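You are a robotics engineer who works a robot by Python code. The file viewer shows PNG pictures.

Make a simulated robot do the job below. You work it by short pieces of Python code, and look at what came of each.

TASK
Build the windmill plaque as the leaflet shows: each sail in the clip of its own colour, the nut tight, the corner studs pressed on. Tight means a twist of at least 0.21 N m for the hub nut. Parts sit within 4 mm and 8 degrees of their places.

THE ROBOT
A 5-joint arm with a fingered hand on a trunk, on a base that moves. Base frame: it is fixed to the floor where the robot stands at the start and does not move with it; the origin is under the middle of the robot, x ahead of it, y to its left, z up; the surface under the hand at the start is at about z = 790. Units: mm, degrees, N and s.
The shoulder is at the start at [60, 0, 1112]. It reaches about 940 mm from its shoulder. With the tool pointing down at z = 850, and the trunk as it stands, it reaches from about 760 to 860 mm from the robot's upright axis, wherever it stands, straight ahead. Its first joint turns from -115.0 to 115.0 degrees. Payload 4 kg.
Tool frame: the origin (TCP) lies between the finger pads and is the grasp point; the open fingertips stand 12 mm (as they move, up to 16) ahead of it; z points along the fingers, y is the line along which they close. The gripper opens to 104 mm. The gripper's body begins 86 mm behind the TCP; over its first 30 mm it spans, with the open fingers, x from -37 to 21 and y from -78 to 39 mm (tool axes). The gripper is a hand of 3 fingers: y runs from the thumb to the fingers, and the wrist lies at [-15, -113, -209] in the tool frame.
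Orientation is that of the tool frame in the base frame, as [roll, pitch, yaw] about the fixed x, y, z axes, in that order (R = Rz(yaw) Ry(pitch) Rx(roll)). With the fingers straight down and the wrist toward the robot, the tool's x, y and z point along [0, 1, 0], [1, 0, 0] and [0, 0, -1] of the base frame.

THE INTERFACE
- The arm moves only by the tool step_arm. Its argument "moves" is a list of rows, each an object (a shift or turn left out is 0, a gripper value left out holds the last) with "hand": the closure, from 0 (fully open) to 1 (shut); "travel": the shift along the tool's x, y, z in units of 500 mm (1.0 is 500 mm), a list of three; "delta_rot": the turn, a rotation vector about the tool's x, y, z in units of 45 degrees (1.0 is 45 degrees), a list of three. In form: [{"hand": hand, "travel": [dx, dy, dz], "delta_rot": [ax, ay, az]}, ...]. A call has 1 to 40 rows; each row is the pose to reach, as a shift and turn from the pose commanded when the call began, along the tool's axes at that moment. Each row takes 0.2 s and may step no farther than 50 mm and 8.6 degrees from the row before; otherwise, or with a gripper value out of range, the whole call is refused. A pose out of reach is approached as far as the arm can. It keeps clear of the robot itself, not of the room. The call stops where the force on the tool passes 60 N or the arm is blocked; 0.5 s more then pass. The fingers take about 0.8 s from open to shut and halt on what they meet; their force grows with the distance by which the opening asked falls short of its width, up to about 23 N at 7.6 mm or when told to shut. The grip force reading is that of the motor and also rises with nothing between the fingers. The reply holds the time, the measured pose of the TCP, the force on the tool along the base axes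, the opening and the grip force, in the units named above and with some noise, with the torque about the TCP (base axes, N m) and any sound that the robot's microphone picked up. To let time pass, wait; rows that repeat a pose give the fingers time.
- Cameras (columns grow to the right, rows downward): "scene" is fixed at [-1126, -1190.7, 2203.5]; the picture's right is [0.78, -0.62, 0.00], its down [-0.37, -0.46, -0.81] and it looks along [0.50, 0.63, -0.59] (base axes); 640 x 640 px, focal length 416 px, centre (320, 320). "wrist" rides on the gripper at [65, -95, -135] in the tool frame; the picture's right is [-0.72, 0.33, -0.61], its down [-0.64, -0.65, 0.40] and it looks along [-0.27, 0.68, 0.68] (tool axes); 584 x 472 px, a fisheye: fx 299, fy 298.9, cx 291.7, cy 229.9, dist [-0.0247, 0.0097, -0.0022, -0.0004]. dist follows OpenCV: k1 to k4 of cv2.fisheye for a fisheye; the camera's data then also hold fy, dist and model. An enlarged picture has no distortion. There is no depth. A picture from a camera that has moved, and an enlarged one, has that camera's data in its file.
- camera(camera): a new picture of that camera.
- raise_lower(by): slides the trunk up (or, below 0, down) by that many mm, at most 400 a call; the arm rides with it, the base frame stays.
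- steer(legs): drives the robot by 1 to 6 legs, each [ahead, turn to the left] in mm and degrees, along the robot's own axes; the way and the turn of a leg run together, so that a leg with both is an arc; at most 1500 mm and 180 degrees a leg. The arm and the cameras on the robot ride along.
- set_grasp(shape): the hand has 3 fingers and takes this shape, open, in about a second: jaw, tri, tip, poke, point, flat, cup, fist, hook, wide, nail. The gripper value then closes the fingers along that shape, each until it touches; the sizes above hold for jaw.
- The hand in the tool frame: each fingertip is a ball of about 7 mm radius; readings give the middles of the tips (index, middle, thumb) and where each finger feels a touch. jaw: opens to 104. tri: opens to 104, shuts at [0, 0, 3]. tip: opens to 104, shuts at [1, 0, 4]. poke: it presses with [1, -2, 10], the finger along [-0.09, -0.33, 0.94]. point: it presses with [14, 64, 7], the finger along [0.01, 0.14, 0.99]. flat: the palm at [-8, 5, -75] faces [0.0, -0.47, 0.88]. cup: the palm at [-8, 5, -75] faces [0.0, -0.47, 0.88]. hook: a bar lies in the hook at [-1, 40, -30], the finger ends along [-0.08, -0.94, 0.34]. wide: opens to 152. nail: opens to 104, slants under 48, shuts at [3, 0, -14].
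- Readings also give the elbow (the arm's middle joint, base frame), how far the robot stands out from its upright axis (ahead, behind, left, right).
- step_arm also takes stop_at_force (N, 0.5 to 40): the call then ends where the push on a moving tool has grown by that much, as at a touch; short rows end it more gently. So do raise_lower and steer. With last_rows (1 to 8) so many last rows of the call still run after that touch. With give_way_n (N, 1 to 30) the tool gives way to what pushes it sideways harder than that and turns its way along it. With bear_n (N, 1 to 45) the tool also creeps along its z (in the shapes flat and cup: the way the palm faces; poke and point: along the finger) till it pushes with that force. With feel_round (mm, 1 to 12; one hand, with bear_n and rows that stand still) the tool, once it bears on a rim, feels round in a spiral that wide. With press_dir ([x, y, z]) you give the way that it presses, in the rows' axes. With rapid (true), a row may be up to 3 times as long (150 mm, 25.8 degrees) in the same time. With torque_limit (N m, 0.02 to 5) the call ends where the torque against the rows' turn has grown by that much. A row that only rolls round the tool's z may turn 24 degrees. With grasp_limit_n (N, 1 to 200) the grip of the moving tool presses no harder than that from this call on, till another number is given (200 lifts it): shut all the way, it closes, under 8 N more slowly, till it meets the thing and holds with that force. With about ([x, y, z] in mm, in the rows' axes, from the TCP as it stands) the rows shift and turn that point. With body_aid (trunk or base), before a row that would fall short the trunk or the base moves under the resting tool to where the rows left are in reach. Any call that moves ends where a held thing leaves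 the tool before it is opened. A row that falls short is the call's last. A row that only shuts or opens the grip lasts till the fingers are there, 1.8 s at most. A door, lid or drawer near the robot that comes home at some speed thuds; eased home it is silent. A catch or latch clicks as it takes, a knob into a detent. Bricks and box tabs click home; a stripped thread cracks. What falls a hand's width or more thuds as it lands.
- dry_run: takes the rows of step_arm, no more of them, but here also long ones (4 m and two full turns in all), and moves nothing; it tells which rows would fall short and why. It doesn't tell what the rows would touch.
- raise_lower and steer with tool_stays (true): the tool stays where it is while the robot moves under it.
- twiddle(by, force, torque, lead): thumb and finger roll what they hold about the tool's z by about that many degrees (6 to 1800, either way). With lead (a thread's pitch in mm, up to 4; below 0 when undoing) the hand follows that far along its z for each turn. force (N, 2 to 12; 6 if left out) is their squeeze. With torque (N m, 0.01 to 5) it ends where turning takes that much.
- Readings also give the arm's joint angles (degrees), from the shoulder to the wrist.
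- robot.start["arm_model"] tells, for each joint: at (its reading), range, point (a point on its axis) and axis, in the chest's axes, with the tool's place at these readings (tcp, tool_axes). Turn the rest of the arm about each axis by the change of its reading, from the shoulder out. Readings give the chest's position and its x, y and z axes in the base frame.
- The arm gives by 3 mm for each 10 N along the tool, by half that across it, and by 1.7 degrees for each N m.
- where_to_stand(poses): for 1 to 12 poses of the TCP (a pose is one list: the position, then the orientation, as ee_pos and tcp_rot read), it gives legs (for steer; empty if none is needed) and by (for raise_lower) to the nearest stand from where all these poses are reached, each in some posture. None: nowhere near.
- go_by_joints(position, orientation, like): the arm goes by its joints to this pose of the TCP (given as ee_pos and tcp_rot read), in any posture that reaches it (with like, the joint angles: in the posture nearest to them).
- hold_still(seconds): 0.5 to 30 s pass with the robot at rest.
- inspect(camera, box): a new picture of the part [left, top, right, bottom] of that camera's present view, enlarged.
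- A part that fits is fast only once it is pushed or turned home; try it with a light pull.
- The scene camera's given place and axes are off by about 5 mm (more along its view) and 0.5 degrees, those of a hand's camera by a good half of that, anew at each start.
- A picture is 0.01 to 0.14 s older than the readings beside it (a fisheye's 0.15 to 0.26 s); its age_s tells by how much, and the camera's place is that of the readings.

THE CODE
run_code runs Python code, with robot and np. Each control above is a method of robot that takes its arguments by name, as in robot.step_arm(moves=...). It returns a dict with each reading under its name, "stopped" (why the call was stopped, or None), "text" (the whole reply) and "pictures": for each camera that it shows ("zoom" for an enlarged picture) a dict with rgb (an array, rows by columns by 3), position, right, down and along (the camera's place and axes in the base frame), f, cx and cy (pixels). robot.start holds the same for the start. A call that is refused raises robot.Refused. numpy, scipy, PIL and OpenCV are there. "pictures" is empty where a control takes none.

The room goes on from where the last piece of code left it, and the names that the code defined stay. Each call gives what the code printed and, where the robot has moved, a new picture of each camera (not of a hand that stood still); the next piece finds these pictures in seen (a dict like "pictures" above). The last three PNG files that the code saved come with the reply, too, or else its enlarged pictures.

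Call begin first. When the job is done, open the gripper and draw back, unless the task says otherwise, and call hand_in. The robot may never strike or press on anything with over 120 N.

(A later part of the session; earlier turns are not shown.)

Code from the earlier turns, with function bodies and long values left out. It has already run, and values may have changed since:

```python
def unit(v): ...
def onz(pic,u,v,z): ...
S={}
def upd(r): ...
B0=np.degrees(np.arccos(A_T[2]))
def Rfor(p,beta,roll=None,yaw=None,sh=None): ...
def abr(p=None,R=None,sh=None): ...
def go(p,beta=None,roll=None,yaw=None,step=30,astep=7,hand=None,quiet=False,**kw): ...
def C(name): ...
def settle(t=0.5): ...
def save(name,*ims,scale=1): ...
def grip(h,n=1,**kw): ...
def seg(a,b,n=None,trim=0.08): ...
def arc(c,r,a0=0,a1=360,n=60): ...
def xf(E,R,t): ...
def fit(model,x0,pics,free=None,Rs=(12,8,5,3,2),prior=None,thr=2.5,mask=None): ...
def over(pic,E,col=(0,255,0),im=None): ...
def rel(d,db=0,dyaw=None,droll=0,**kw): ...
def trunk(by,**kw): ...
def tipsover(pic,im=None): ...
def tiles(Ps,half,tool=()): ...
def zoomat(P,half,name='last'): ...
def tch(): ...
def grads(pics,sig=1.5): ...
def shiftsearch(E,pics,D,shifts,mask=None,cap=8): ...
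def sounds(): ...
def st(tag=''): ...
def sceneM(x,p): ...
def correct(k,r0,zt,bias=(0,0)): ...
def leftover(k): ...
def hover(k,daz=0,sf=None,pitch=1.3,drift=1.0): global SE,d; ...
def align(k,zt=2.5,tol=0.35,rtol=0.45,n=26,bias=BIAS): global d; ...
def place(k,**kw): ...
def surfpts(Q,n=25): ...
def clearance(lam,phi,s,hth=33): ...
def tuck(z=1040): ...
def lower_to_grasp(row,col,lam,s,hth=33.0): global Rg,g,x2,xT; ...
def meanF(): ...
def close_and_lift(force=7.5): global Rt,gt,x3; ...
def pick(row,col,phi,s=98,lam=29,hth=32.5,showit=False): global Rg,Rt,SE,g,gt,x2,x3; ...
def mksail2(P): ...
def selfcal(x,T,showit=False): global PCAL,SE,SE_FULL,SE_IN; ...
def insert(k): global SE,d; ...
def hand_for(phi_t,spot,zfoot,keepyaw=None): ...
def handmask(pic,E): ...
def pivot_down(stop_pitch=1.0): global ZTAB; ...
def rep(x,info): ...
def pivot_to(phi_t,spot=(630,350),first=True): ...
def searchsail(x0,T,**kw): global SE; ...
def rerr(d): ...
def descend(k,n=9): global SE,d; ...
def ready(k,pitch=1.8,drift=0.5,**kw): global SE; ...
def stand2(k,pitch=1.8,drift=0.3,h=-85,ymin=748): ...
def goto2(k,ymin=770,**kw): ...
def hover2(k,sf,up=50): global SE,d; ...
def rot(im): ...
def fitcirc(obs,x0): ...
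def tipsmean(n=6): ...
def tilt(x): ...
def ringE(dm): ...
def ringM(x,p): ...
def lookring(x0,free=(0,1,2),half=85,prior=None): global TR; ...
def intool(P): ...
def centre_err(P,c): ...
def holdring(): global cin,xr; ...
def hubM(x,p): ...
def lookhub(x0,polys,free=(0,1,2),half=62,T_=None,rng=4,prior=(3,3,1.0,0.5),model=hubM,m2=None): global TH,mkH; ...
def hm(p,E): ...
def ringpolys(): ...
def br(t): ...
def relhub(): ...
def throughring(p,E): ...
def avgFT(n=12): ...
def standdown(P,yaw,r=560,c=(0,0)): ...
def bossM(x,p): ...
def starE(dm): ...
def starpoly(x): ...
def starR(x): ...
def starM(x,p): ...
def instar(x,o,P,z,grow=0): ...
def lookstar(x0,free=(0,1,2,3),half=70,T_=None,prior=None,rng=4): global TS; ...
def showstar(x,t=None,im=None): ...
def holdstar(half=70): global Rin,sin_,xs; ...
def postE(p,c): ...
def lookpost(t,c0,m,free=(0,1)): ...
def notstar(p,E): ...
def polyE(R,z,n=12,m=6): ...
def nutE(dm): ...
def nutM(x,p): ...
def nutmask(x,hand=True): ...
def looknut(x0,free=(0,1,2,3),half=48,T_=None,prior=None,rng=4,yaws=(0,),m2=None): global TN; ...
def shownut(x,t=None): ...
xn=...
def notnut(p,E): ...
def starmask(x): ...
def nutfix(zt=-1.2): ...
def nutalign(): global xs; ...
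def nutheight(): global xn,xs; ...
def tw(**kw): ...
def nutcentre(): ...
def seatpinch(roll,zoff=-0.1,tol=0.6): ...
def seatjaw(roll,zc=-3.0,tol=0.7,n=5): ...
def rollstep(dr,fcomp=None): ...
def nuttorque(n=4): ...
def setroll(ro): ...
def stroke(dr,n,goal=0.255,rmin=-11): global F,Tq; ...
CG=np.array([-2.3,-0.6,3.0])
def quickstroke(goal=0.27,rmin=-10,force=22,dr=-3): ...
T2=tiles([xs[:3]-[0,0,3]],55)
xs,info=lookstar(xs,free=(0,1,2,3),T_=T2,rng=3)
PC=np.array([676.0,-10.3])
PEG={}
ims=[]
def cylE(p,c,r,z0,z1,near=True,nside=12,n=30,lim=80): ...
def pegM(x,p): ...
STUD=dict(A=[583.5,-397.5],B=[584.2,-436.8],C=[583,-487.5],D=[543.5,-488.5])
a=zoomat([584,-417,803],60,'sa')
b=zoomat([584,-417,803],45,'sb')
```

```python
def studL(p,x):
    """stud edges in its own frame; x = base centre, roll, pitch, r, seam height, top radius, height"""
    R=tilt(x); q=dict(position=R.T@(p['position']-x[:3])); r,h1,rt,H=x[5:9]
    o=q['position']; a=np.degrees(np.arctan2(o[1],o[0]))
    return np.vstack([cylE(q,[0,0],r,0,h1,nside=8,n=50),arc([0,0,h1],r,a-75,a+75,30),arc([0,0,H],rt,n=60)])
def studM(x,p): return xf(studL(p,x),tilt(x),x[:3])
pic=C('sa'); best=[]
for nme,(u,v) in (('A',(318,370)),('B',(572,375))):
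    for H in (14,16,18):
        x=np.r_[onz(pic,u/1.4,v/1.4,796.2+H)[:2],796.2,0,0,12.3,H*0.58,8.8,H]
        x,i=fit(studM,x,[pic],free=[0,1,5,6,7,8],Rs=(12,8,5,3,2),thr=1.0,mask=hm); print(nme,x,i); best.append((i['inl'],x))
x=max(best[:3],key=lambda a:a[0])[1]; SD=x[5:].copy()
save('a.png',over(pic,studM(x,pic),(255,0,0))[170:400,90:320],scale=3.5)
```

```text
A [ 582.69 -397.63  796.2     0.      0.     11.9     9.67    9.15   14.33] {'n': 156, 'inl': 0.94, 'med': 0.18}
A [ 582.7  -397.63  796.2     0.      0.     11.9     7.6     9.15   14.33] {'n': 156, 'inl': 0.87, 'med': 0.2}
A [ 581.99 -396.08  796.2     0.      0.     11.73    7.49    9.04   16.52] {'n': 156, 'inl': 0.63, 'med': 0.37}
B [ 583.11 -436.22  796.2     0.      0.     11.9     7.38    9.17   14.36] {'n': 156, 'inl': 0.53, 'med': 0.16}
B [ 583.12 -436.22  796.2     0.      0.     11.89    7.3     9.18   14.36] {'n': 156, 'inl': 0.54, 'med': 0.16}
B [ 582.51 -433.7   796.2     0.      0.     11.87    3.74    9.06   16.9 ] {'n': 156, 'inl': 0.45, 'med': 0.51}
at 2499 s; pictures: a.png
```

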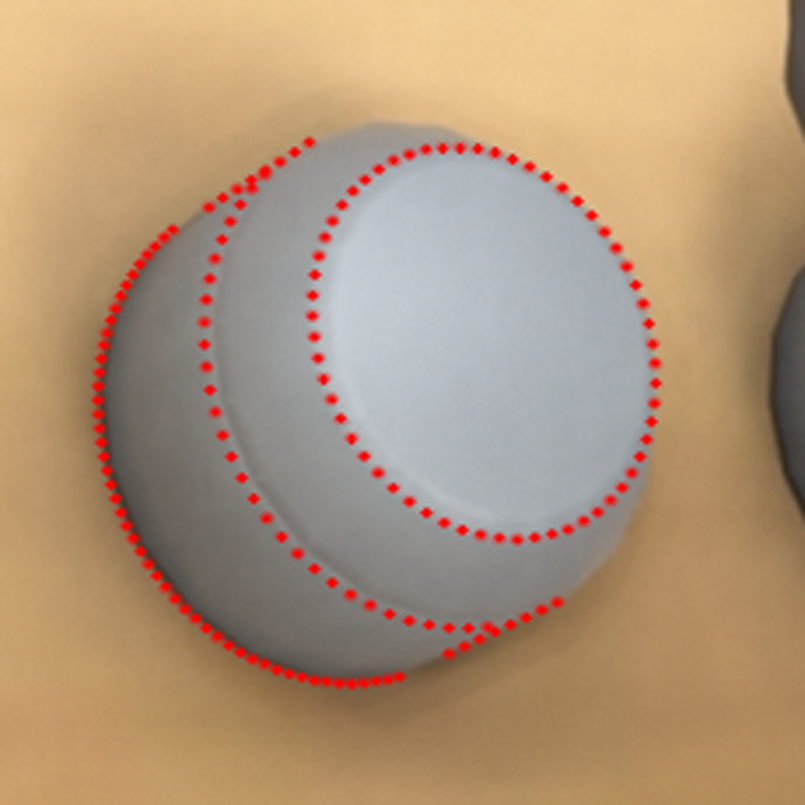

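```python
SD=np.array([11.9,10.2,9.12,14.35])
def lookstud(x0,free=(0,1),half=36,T_=None,prior=None,rng=3,m2=None):
    global TD
    TD=T_ or tiles([x0[:3]+[0,0,7]],half); x=np.array(x0,float)
    mk=hm if m2 is None else (lambda p,E: hm(p,E)&m2(p,E))
    sh=np.array([[a,b,0] for a in np.arange(-rng,rng+.1,0.25) for b in np.arange(-rng,rng+.1,0.25)])
    x[:3]+=sh[shiftsearch(studM(x,TD[0]),TD,grads(TD),sh,mk,cap=5).argmax()]
    x,info=fit(studM,x,TD,free=list(free),Rs=(6,4,3,2),thr=1.0,mask=mk,prior=prior); info['n']=int(info['n']*info['inl']); return x,info
def showstud(x,t=None,im=None):
    t=t or TD[0]; E=studM(x,t); return over(t,E[hm(t,E)],(255,0,0),br(t) if im is None else im)
def holdstud(T_=None):
    """in-hand place of the stud's base, its depth along the tool taken from the pick"""
    global xd,din
    if T_ is None: tiles([],30)
    x0=xd.copy(); x0[:3]=S['p']+S['R']@din
    xd,info=lookstud(x0,free=(0,1,2,3,4),rng=1.5,prior=(3,3,0.15,1.5,1.5,1,1,1,1),T_=T_)
    q=intool(xd[:3]); o=intool(TD[0]['position']); q=o+(q-o)*(din[2]-o[2])/(q[2]-o[2]); din=q; xd[:3]=S['p']+S['R']@q
    print('  stud',xd[:5],info['n'],'in tool',din); return info
def pickstud(nme):
    global xd,din
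    xd=np.r_[STUD[nme],796.2,0,0,SD]
    if S['p'][2]<875: trunk(885-S['p'][2])
    go([xd[0],xd[1],max(S['p'][2],880)],B0+0.5,0,hand=0.68,quiet=True); dz=1270-S['cp'][2]
    if abs(dz)>10:
        if dz<0: rel([0,0,-dz])
        trunk(dz)
    go([xd[0],xd[1],829],B0+0.5,0,quiet=True,stop_at_force=4); settle()
    for i in range(5):
        xd,info=lookstud(xd); e=centre_err(xd[:3]+[0,0,8],(0.2,-0.3)); print(xd[:2],info,e[:2],'az %.0f'%abr()[0],S['w'])
        if info['n']<35: raise RuntimeError('bad fit')
        if np.linalg.norm(e)<0.65: break
        rel(e); settle()
    trunk(-(S['p'][2]-806),stop_at_force=2.5); settle(); tch(); zf=S['p'][2]; print('floor at TCP z',zf)
    if zf>810: raise RuntimeError('stopped high')
    trunk(0.4); grip(1.0,1,grasp_limit_n=6); grip(1.0,3); settle(); tch()
    t=S['r'].get('touch')
    if not t or t[0] is None or t[2] is None or max(t[0][2],t[2][2])>7.5: raise RuntimeError('check the hold')
    din=np.array([0.2,0,12.3]); holdstud(); trunk(8); trunk(8); settle(); info=holdstud(); tch()
    if info['n']<25 or not 15<S['w']<26: raise RuntimeError('not held')
pickstud('A'); save('a.png',tipsover(TD[0],showstud(xd)))
```

```text
[ 583.4  -397.37] {'n': 73, 'inl': 0.47, 'med': 0.6} [0.01 0.34] az -37 30.2
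  (force stop) trunk [ 581.9 -397.3  808.6] [-0.1  0.   0.4]
  tips [[-0.2, 23.9, 4.1], [-9.1, -4.2, -47.2], [0.7, -24.8, 3.4]] touch [None, None, [3.9, -27.5, 11.8]] w 30.2 gf 0.0 F ['mean force: [0.04, 0.44, 0.84]']
floor at TCP z 808.6
  tips [[-0.2, 14.9, 4.7], [-9.3, -2.8, -59.0], [-0.5, -18.6, 2.9]] touch [[0.9, 9.7, 4.4], None, [-0.4, -12.9, 1.7]] w 15.4 gf 6.1 F ['mean force: [-0.31, -0.39, 0.14]']
  stud [ 582.57 -397.54  796.33   -0.56   -0.69] 59 in tool [ 0.36 -0.51 12.3 ]
  stud [ 583.73 -395.86  811.79   -0.78   -0.42] 57 in tool [ 0.31 -0.52 12.3 ]
  tips [[-0.2, 14.9, 4.7], [-9.3, -2.8, -59.0], [-0.5, -18.6, 2.9]] touch [[0.8, 10.5, 4.5], None, [0.0, -13.4, 2.1]] w 15.4 gf 5.6 F ['mean force: [-0.13, 0.44, -0.04]']
at 2515 s; pictures: scene, wrist, a.png
```

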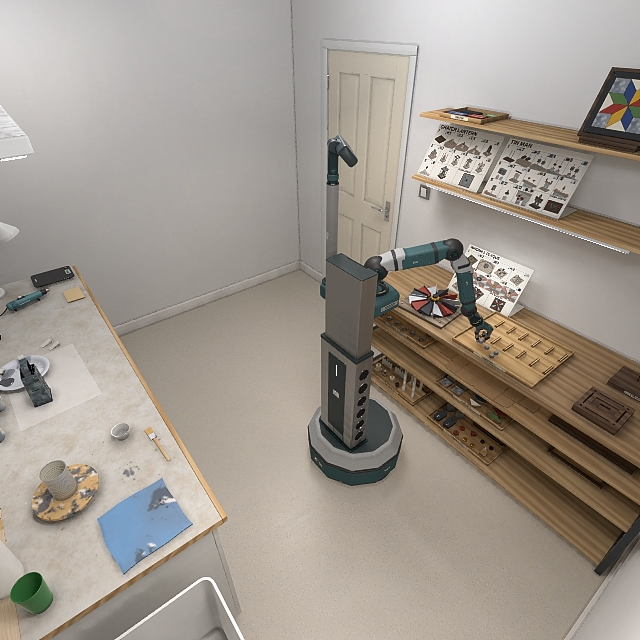

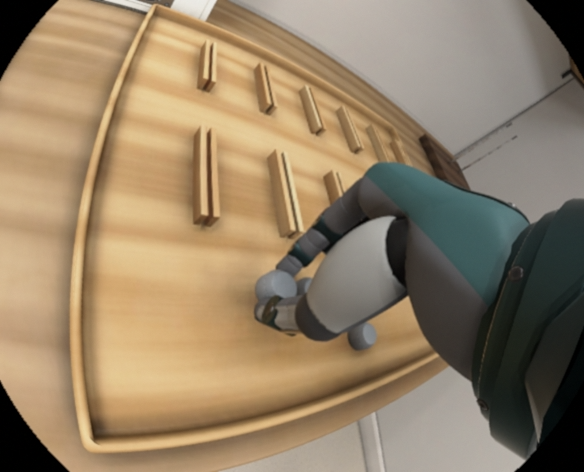

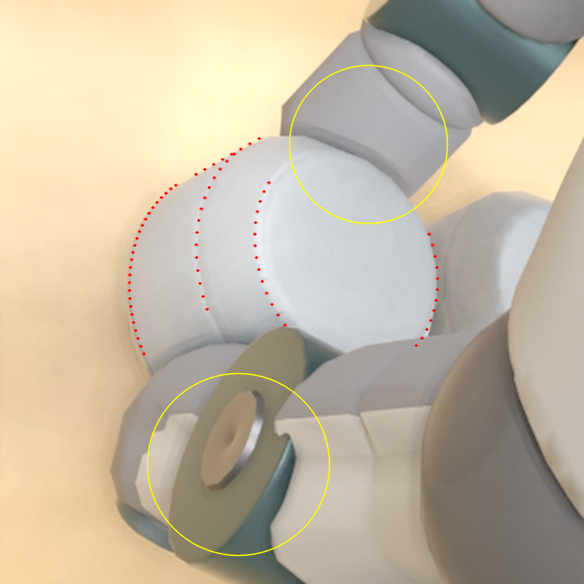

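```python
def notstud(p,E):
    o=p['position']; hid=np.zeros(len(E),bool)
    for dz in (0,4,8,11):
        z=xd[2]+dz; t=(z-o[2])/(E[:,2]-o[2]); hid|=(np.linalg.norm((o+t[:,None]*(E[:,:3]-o))[:,:2]-xd[:2],axis=1)<12.3)&(E[:,2]<z)
    return ~hid
def pegalign(nme):
    global xp,TPg
    P=PEG[nme]; tiles([],30); c=S['p']+S['R']@din
    T2=tiles([c+[0,0,7],np.r_[c[:2],812.3]+[0,0,3] if np.linalg.norm(c[:2]-P[:2])<4 else P+[0,0,3]],[36,22]); holdstud(T_=T2[:1]); TPg=T2[1]
    mk=lambda p,E: hm(p,E)&notstud(p,E)
    x=np.r_[P,3.87]; sh=np.array([[a,b,0] for a in np.arange(-3,3.1,0.2) for b in np.arange(-3,3.1,0.2)])
    x[:3]+=sh[shiftsearch(pegM(x,TPg),[TPg],grads([TPg]),sh,mk,cap=5).argmax()]
    xp,i=fit(pegM,x,[TPg],free=[0,1],Rs=(5,3,2),thr=0.8,mask=mk); e=xp[:3]-xd[:3]
    print('  peg',xp[:2],int(i['n']*i['inl']),'err',e[:2],'base over board %.1f'%-e[2]); S['pn']=int(i['n']*i['inl']); return e
def showpeg():
    E=pegM(xp,TPg); save('a.png',showstud(xd),over(TPg,E[hm(TPg,E)&notstud(TPg,E)],(0,0,255),TPg['rgb'].copy()))
def topeg(nme,h=20):
    P=PEG[nme]; trunk(60); 
    go([P[0],P[1],905],B0+0.5,0,quiet=True); trunk(-40,stop_at_force=3)
    c=S['R']@din; go([P[0]-c[0],P[1]-c[1],812.3+h+12.3],B0+0.5,0,quiet=True,stop_at_force=3); settle()
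    for i in range(6):
        e=pegalign(nme)
        if S['pn']<10: showpeg(); raise RuntimeError('peg not seen')
        if np.hypot(*e[:2])<0.45: break
        rel([e[0],e[1],0]); settle()
    showpeg(); return e
e=topeg('NR')
```

```text
stud [ 555.38 -152.32  830.15    0.01   -1.25] 57 in tool [ 0.88 -0.87 12.3 ]
  peg [ 555.31 -152.23] 22 err [-0.07  0.09] base over board 17.8
at 2525 s; pictures: scene, wrist, a.png
```

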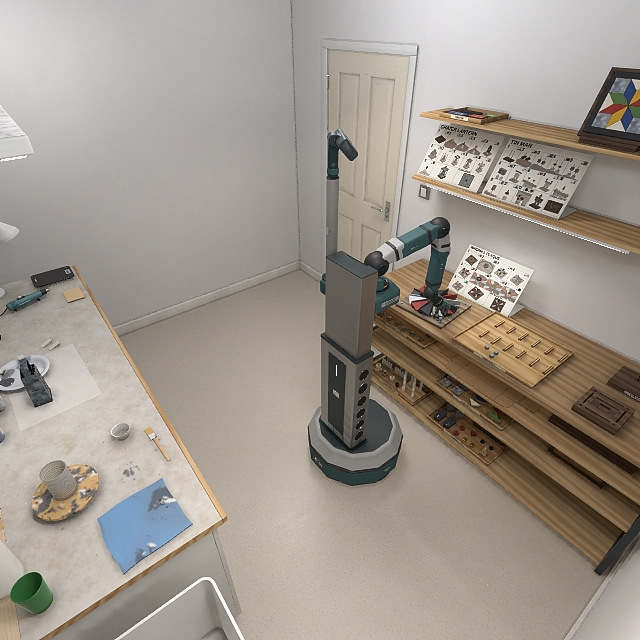

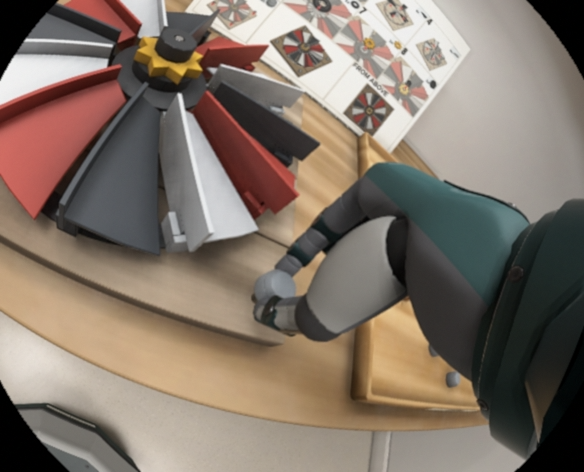

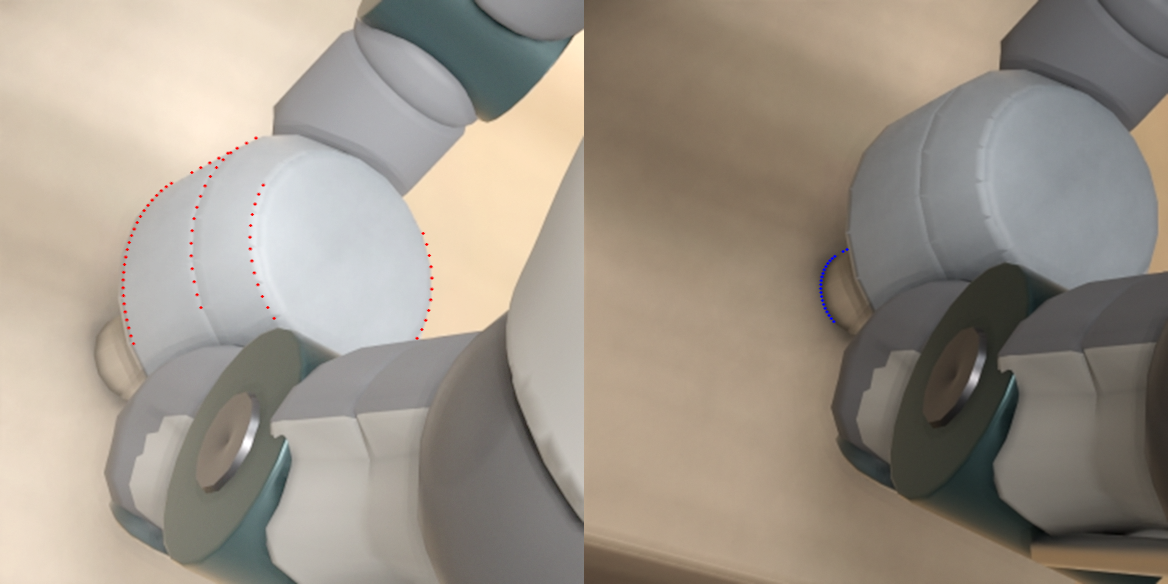

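```python
def lowerstud(e,steps=(6,4,3,3,3)):
    h=-e[2]; c0=S['cp'][2]; tot=0
    for dz in steps:
        z0=np.mean([upd(robot.hold_still(seconds=0.5))['chest position'][2] for _ in range(1)])
        trunk(-dz,stop_at_force=3); s_=S['r']['stopped']; sounds(); settle(1.0); f=meanF(); holdstud()
        print('   base over board %.1f'%(xd[2]-812.3),'F',f,S['r'].get('touch'))
        if s_ or f[2]>1.5: break
lowerstud(e); save('a.png',showstud(xd))
```

```text
stud [ 554.32 -151.3   825.01    0.3    -2.43] 57 in tool [ 1.25 -1.13 12.3 ]
   base over board 12.7 F [ 0.04 -0.03  0.05] [[1.2, 9.5, 3.2], None, [1.2, -14.1, 2.7]]
  stud [ 555.77 -152.61  820.87   -0.25   -1.71] 57 in tool [ 0.81 -0.96 12.3 ]
   base over board 8.6 F [ 0.31  0.25 -0.26] [[1.0, 9.2, 4.0], None, [-0.4, -12.8, 2.0]]
  stud [ 555.2  -152.53  818.15   -1.63    0.62] 59 in tool [ 0.42 -1.44 12.3 ]
   base over board 5.9 F [ 0.   -0.26  2.6 ] [[2.0, 9.7, 3.7], None, [-0.2, -13.3, 1.6]]
at 2532 s; pictures: scene, wrist, a.png
```

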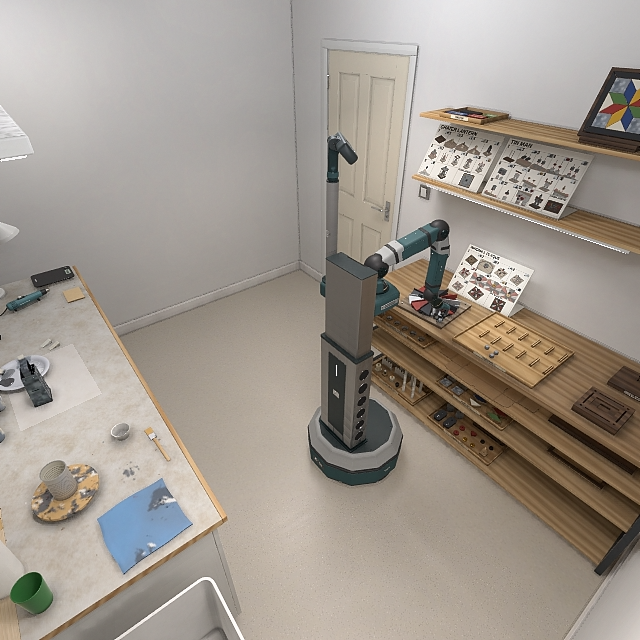

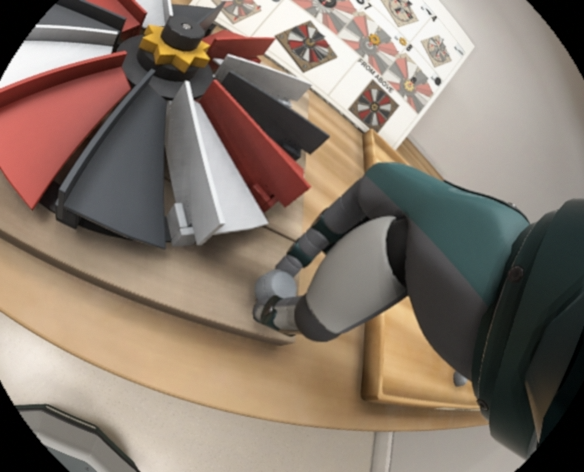

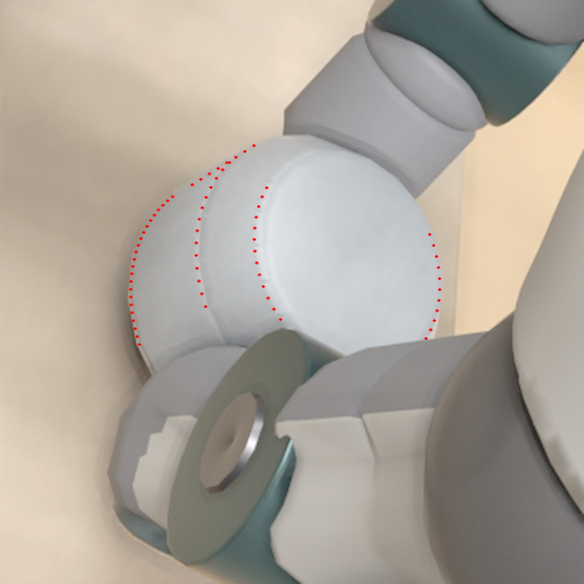

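```python
for d_ in ([1.5,0,0],[-3,0,0],[1.5,1.5,0],[0,-3,0],[0,1.5,0]):
    rel(d_,stop_at_force=5); settle(1.0); f=meanF(); holdstud(); print(d_,'F',f)
save('a.png',showstud(xd))
```

```text
stud [ 555.6  -152.23  817.76   -3.83    0.97] 45 in tool [-0.   -1.55 12.3 ]
[1.5, 0, 0] F [-0.34  0.12  2.48]
  stud [ 553.59 -151.81  818.15   -1.1    -1.01] 54 in tool [ 0.56 -0.77 12.3 ]
[-3, 0, 0] F [ 0.15 -0.44  1.25]
  stud [ 554.48 -150.91  820.08   -0.66    1.16] 43 in tool [ 0.17 -1.32 12.3 ]
[1.5, 1.5, 0] F [-0.9  -0.73  2.97]
  stud [ 554.21 -153.63  817.17   -0.98   -1.94] 51 in tool [ 0.43 -0.52 12.3 ]
[0, -3, 0] F [-0.72  0.64  3.05]
  stud [ 554.71 -153.1   817.79   -2.21   -0.15] 40 in tool [-0.24 -1.44 12.3 ]
[0, 1.5, 0] F [-0.04 -0.64  2.82]
at 2540 s; pictures: scene, wrist, a.png
```

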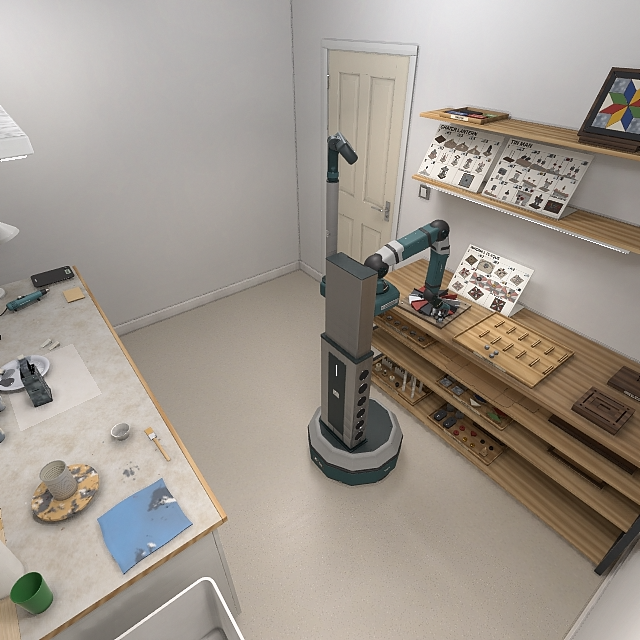

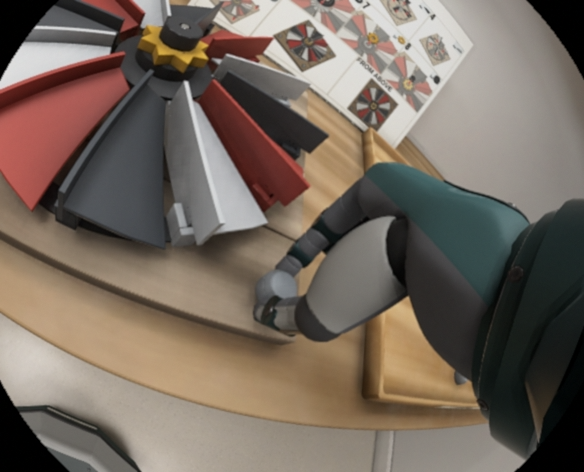

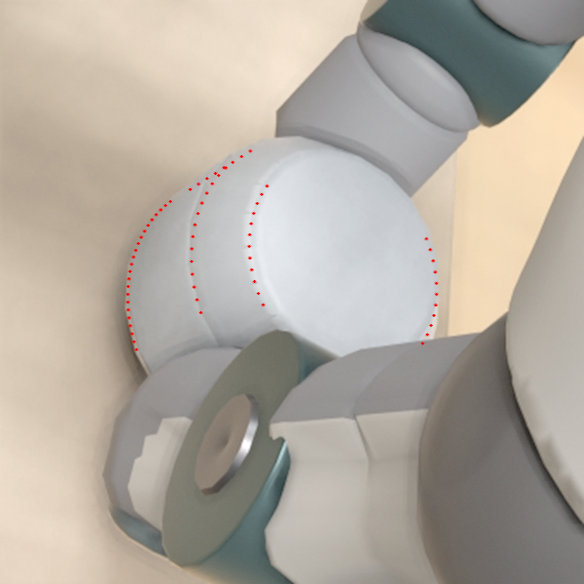

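```python
u=S['R']@[0,1,0]; u[2]=0; pos=0
for tgt in (1.5,3,0,-1.5,-3,0):
    rel(u*(tgt-pos),stop_at_force=5); pos=tgt; settle(1.0); f=meanF()
    tiles([],30); x0=xd.copy(); x0[:3]=S['p']+S['R']@din; x,i=lookstud(x0,free=(0,1,2,3,4),rng=1.5,prior=(3,3,2,3,3,1,1,1,1)); print(tgt,'F along %.1f z %.1f'%(f@u,f[2]),'in tool',intool(x[:3]),x[3:5],i['n'],S['p'])
save('a.png',showstud(x))
```

```text
1.5 F along -1.2 z 2.9 in tool [ 0.2  -2.91 10.43] [-4.01  1.31] 43 [ 557.18 -152.91  830.76]
3 F along -0.3 z -0.2 in tool [ 0.85 -2.68 10.48] [-3.44  1.54] 59 [ 559.28 -153.91  829.28]
0 F along 2.2 z 0.8 in tool [ 0.23 -1.94 10.92] [-3.28  0.13] 40 [ 557.03 -153.45  829.1 ]
-1.5 F along 3.7 z 0.9 in tool [ 0.31 -1.26 10.78] [-2.99  0.47] 42 [ 556.15 -152.82  830.71]
-3 F along 4.4 z 0.8 in tool [ 0.21 -0.74 10.76] [-4.26  1.15] 43 [ 554.85 -153.36  830.76]
0 F along 2.1 z 1.0 in tool [-0.1  -0.95 12.22] [-2.5   0.11] 43 [ 555.22 -152.38  829.94]
at 2549 s; pictures: scene, wrist, a.png
```

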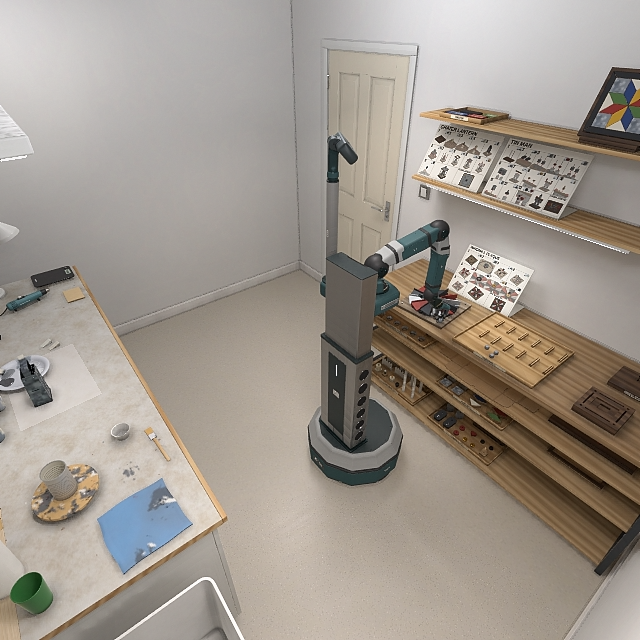

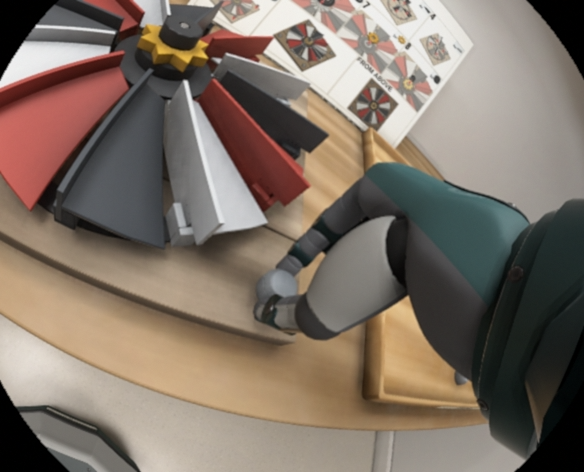

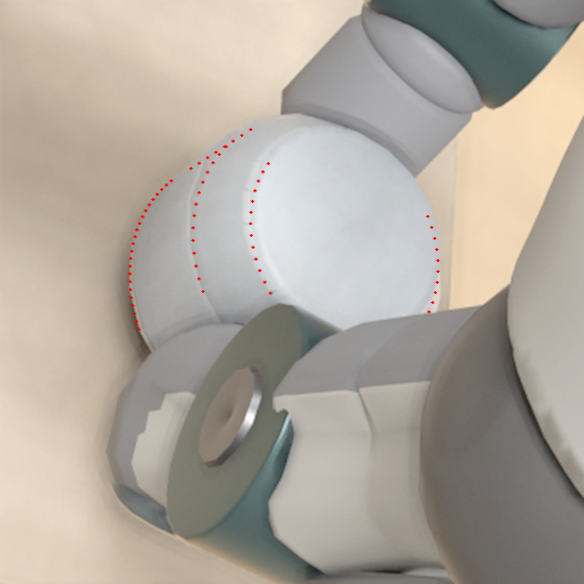

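```python
ZB=809.8
def nullside(n=4):
    for i in range(n):
        settle(1.0); f=meanF()
        if np.hypot(*f[:2])<0.6: break
        rel(np.r_[np.clip(f[:2]*1.0,-2,2),0],stop_at_force=5)
    print('  side force',f,S['p'])
def instud():
    tiles([],30); x0=xd.copy(); x0[:3]=S['p']+S['R']@din; x,i=lookstud(x0,free=(0,1,2,3,4),rng=1.5,prior=(3,3,2,3,3,1,1,1,1)); q=intool(x[:3]); print('  in tool',q,'tilt',x[3:5],'base over board %.1f'%(x[2]-ZB),i['n']); return x
nullside()
for i in range(5):
    trunk(-2,stop_at_force=4); s_=S['r']['stopped']; sounds(); settle(1.0); f=meanF(); print('F',f,S['p'],S['r'].get('touch')); x=instud()
    if s_ or f[2]>2.5: break
save('a.png',showstud(x))
```

```text
side force [-0.02  0.26 -0.1 ] [ 557.4 -154.3  829.7]
F [ 0.33 -0.51 -0.25] [ 555.9 -152.5  827.7] [[1.5, 8.6, 3.4], None, [-0.5, -13.8, 1.6]]
  in tool [ 0.36 -2.56 10.75] tilt [-3.12 -0.55] base over board 7.4 45
F [ 0.1  -0.38 -0.05] [ 557.7 -154.1  827.5] [[1.2, 8.9, 4.3], None, [-0.2, -12.6, 2.3]]
  in tool [-0.39 -1.33 12.69] tilt [-4.18  1.66] base over board 3.9 45
F [-0.37 -0.76 -0.06] [ 555.9 -153.3  822.9] [[1.1, 8.9, 4.3], None, [-0.3, -13.1, 2.4]]
  in tool [ 0.09 -2.69 11.03] tilt [-3.13  0.38] base over board 2.6 35
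F [ 0.1  -0.99  0.7 ] [ 557.1 -154.   822.6] [[1.6, 10.7, 4.6], None, [0.6, -13.9, 2.6]]
  in tool [-0.32 -0.68 12.71] tilt [-2.43  1.84] base over board -0.1 40
  (force stop) trunk [ 557.1 -154.   822.6] [ 0.1 -0.7  1.1]
F [-0.14 -0.48  0.82] [ 557.2 -154.   822.6] [[0.8, 10.4, 3.7], None, [-0.3, -12.8, 3.3]]
  in tool [-0.1  -2.13 11.39] tilt [-2.45  0.46] base over board 1.2 45
at 2561 s; pictures: scene, wrist, a.png
```

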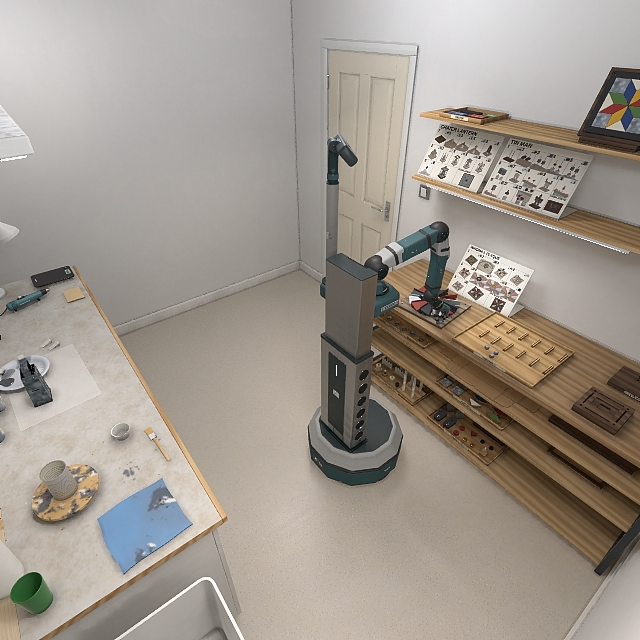

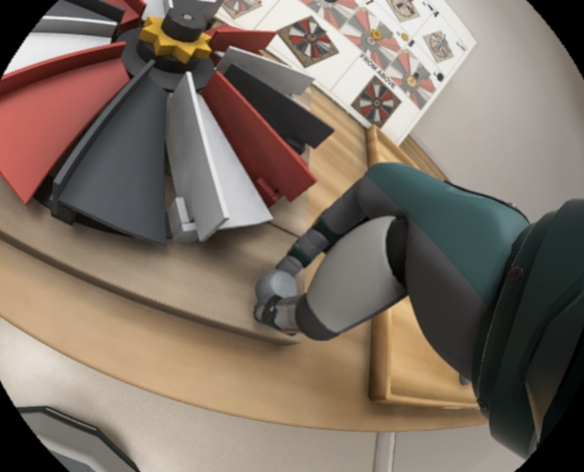

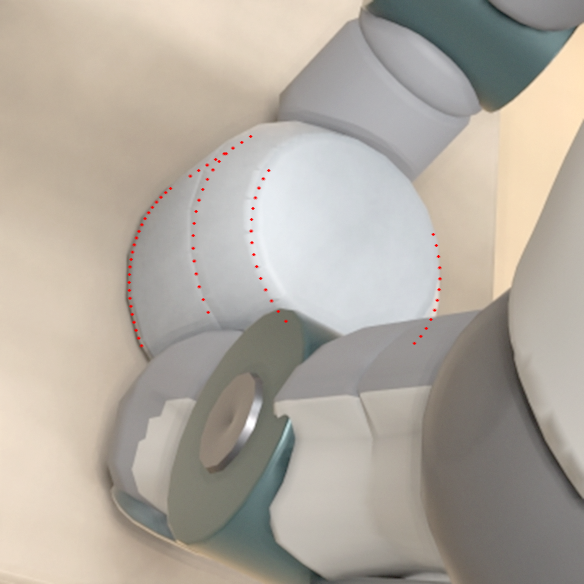

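```python
grip(0.68,3); settle(); tch(); trunk(25,stop_at_force=4); settle()
def seestud(P,z0=ZB):
    """stud on its peg: fit with the base height free"""
    x,i=lookstud(np.r_[P[:2],z0+0.5,0,0,SD],free=(0,1,2,3,4),prior=(3,3,2,3,3,1,1,1,1)); print('  stud',x[:5],i['n']); return x
xd=seestud([556.6,-153.8]); im0=TD[0]['rgb'].copy()
trunk(35); upd(robot.set_grasp(shape='poke')); settle(); print(S['r']['fingertips'],S['w'])
PK=np.array([1,-2,10.])
def overstud(P,h):
    R=Rfor(np.r_[P[:2],ZB+14.4],B0,0); go(np.r_[P[:2],ZB+14.4+h]-R@PK,B0,0,quiet=True,stop_at_force=4); settle()
overstud(xd,14); x=seestud(xd); print('tip to stud',x[:2]-(S['p']+S['R']@PK)[:2])
save('a.png',im0,tipsover(TD[0],showstud(x)))
```

```text
tips [[0.0, 23.7, 4.3], [-7.3, -3.8, -48.2], [-0.6, -24.7, 3.4]] touch None w 31.5 gf 0.1 F ['mean force: [-0.13, -0.03, 0.21]']
  stud [ 556.22 -152.66  810.31    0.56    0.31] 96
[[1.5, -0.3, 2.7], [-8.9, -2.8, -46.5], [6.5, -2.5, -41.0]] 0.2
  stud [ 555.13 -152.87  810.8     0.55    0.47] 115
tip to stud [-0.17  0.18]
at 2571 s; pictures: scene, wrist, a.png
```

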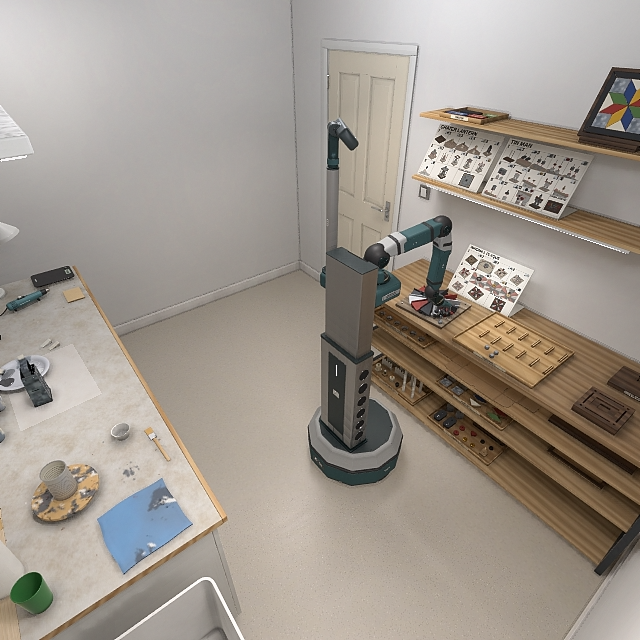

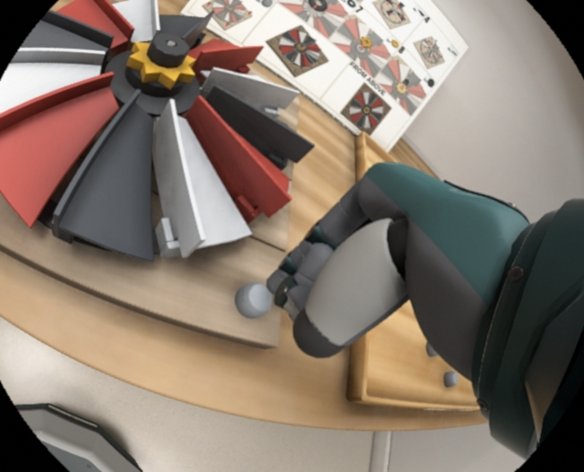

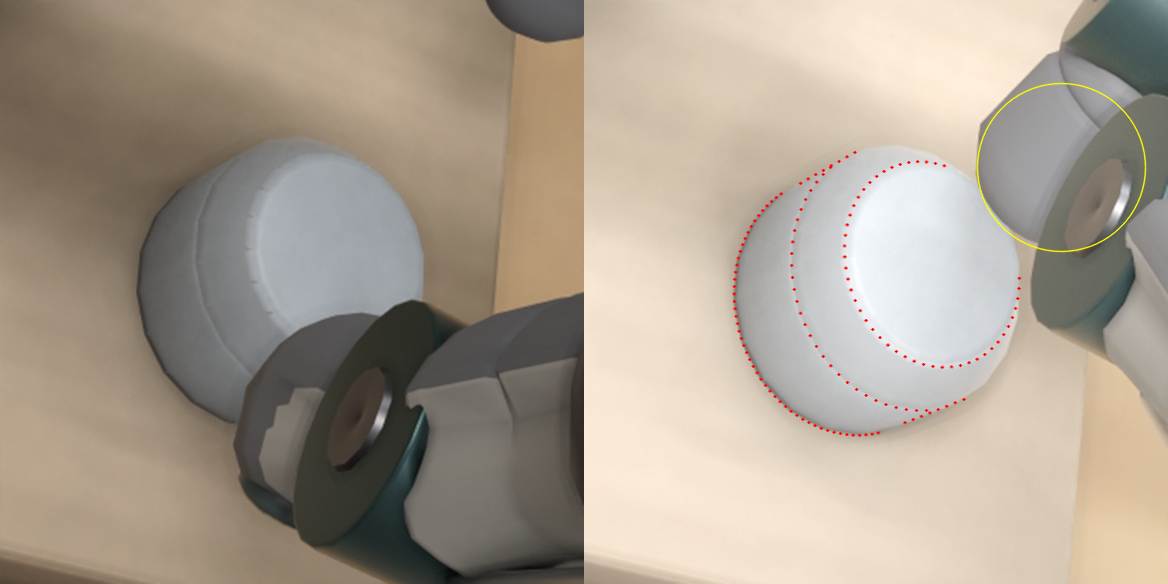

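```python
def press(fmax=22,log=True):
    rel(S['R']@[0,-1.2,0]); trunk(-18,stop_at_force=2); settle(); z0=S['cp'][2]
    for i in range(22):
        trunk(-1.2); r=S['r']; snd=[l for l in r['text'].split('\n') if any(w in l for w in('sound','hear','click','thud','crack'))]
        settle(); f=meanF(); sounds()
        if log or snd: print('   dz %.1f'%(S['cp'][2]-z0),'F',f,'tip z %.1f'%(S['p']+S['R']@np.array(S['r']['fingertips'][0]))[2],S['r']['fingertips'][0],snd)
        if f[2]>fmax or np.hypot(*f[:2])>6: break
    print('   pressed with',f); trunk(30); settle()
press(); xd=seestud(xd); save('a.png',TD[0],showstud(xd))
```

```text
(force stop) trunk [ 557.  -154.1  836.8] [-0.1  0.4 -0.8]
   dz 0.0 F [-0.28  0.69  3.26] tip z 834.2 [2.1, -0.6, 2.8] []
   dz 0.0 F [0.46 1.62 5.24] tip z 833.8 [2.4, 1.3, 3.1] []
   dz -2.9 F [0.73 1.63 8.1 ] tip z 833.5 [2.1, -0.5, 3.2] []
   dz -2.9 F [0.75 1.81 9.24] tip z 833.5 [2.1, -0.5, 3.2] []
   dz -2.9 F [-0.23  1.5  12.25] tip z 833.8 [2.1, -0.5, 3.2] []
   dz -7.3 F [-0.01  1.91 16.5 ] tip z 833.4 [2.1, -0.5, 3.2] []
   dz -7.3 F [ 0.33  1.98 19.25] tip z 833.8 [2.1, -0.5, 3.2] []
   dz -7.3 F [ 0.28  0.37 22.2 ] tip z 834.2 [2.1, 0.0, 2.4] []
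   pressed with [ 0.28  0.37 22.2 ]
  stud [ 555.45 -152.89  810.76    0.87    0.85] 123
at 2584 s; pictures: scene, wrist, a.png
```

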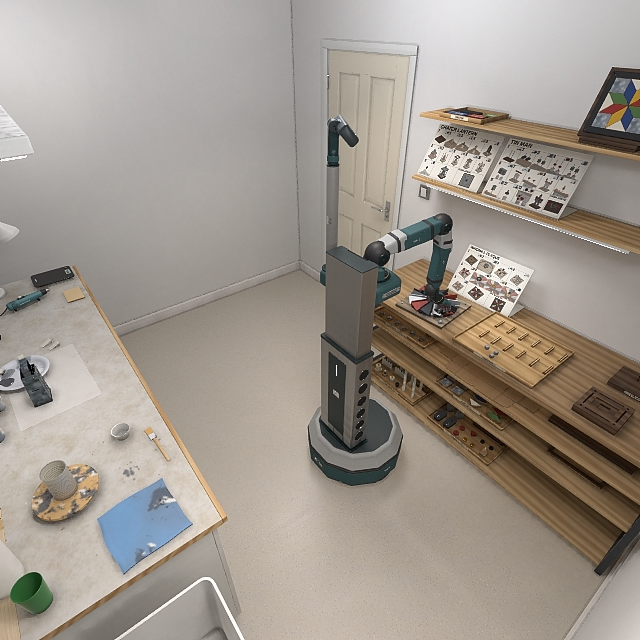

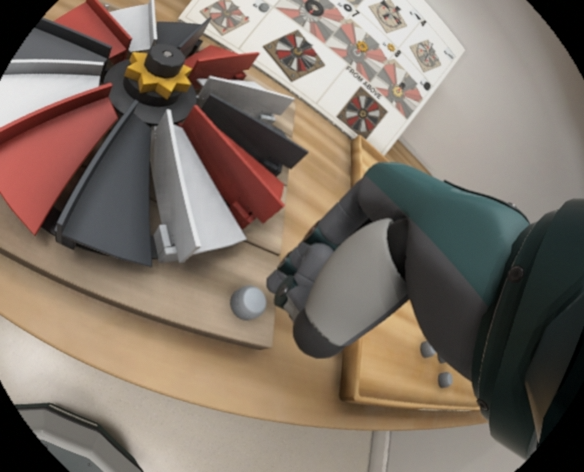

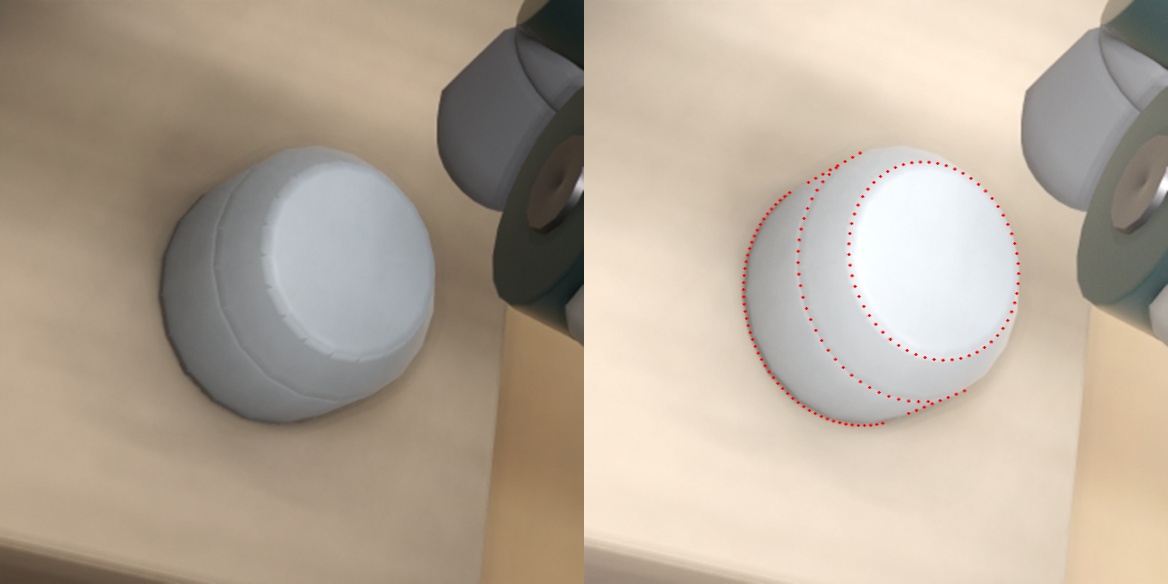

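```python
def pulltest(P):
    global xd,din
    if S['p'][2]<870: trunk(875-S['p'][2])
    upd(robot.set_grasp(shape='tip')); grip(0.68,2)
    go([P[0],P[1],848],B0+0.5,0,quiet=True,stop_at_force=4); settle()
    for i in range(4):
        x,i_=lookstud(np.r_[P[:2],ZB+0.5,0,0,SD]); e=centre_err(x[:3]+[0,0,8],(0.2,-0.8))
        if np.linalg.norm(e)<0.7: break
        rel(e); settle()
    trunk(-(S['p'][2]-820),stop_at_force=2.5); settle(); tch(); print('board at TCP z',S['p'][2]); trunk(0.5)
    grip(1.0,1,grasp_limit_n=6); grip(1.0,3); settle(1.0); tch()
    for i in range(4):
        trunk(0.8); settle(1.0); f=meanF(); print('   pull',f)
        if f[2]<-2.2: break
    din=np.array([0.2,-1,12.3-0.8*(i+1)*0]); xd=x; y=instud(); return i+1,f
n,f=pulltest(xd); save('a.png',TD[0])
```

```text
tips [[0.2, 23.9, 4.0], [-8.8, -3.9, -47.0], [-0.7, -23.7, 3.0]] touch None w 35.7 gf 0.0 F ['mean force: [0.2, 0.17, -0.03]']
board at TCP z 821.4
  tips [[0.1, 16.6, 3.6], [-8.6, -2.4, -58.8], [0.0, -18.4, 2.7]] touch [[1.3, 11.2, 3.9], None, [1.3, -13.5, 2.7]] w 21.4 gf 5.8 F ['mean force: [-0.42, 0.11, 0.06]']
   pull [-0.63 -0.01  0.22]
   pull [-0.76  0.17 -1.77]
   pull [-0.79  0.24 -1.83]
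   pull [-0.61  0.2  -3.  ]
  in tool [ 0.35 -1.52 11.45] tilt [0.54 1.45] base over board 1.7 56
at 2605 s; pictures: scene, wrist, a.png
```

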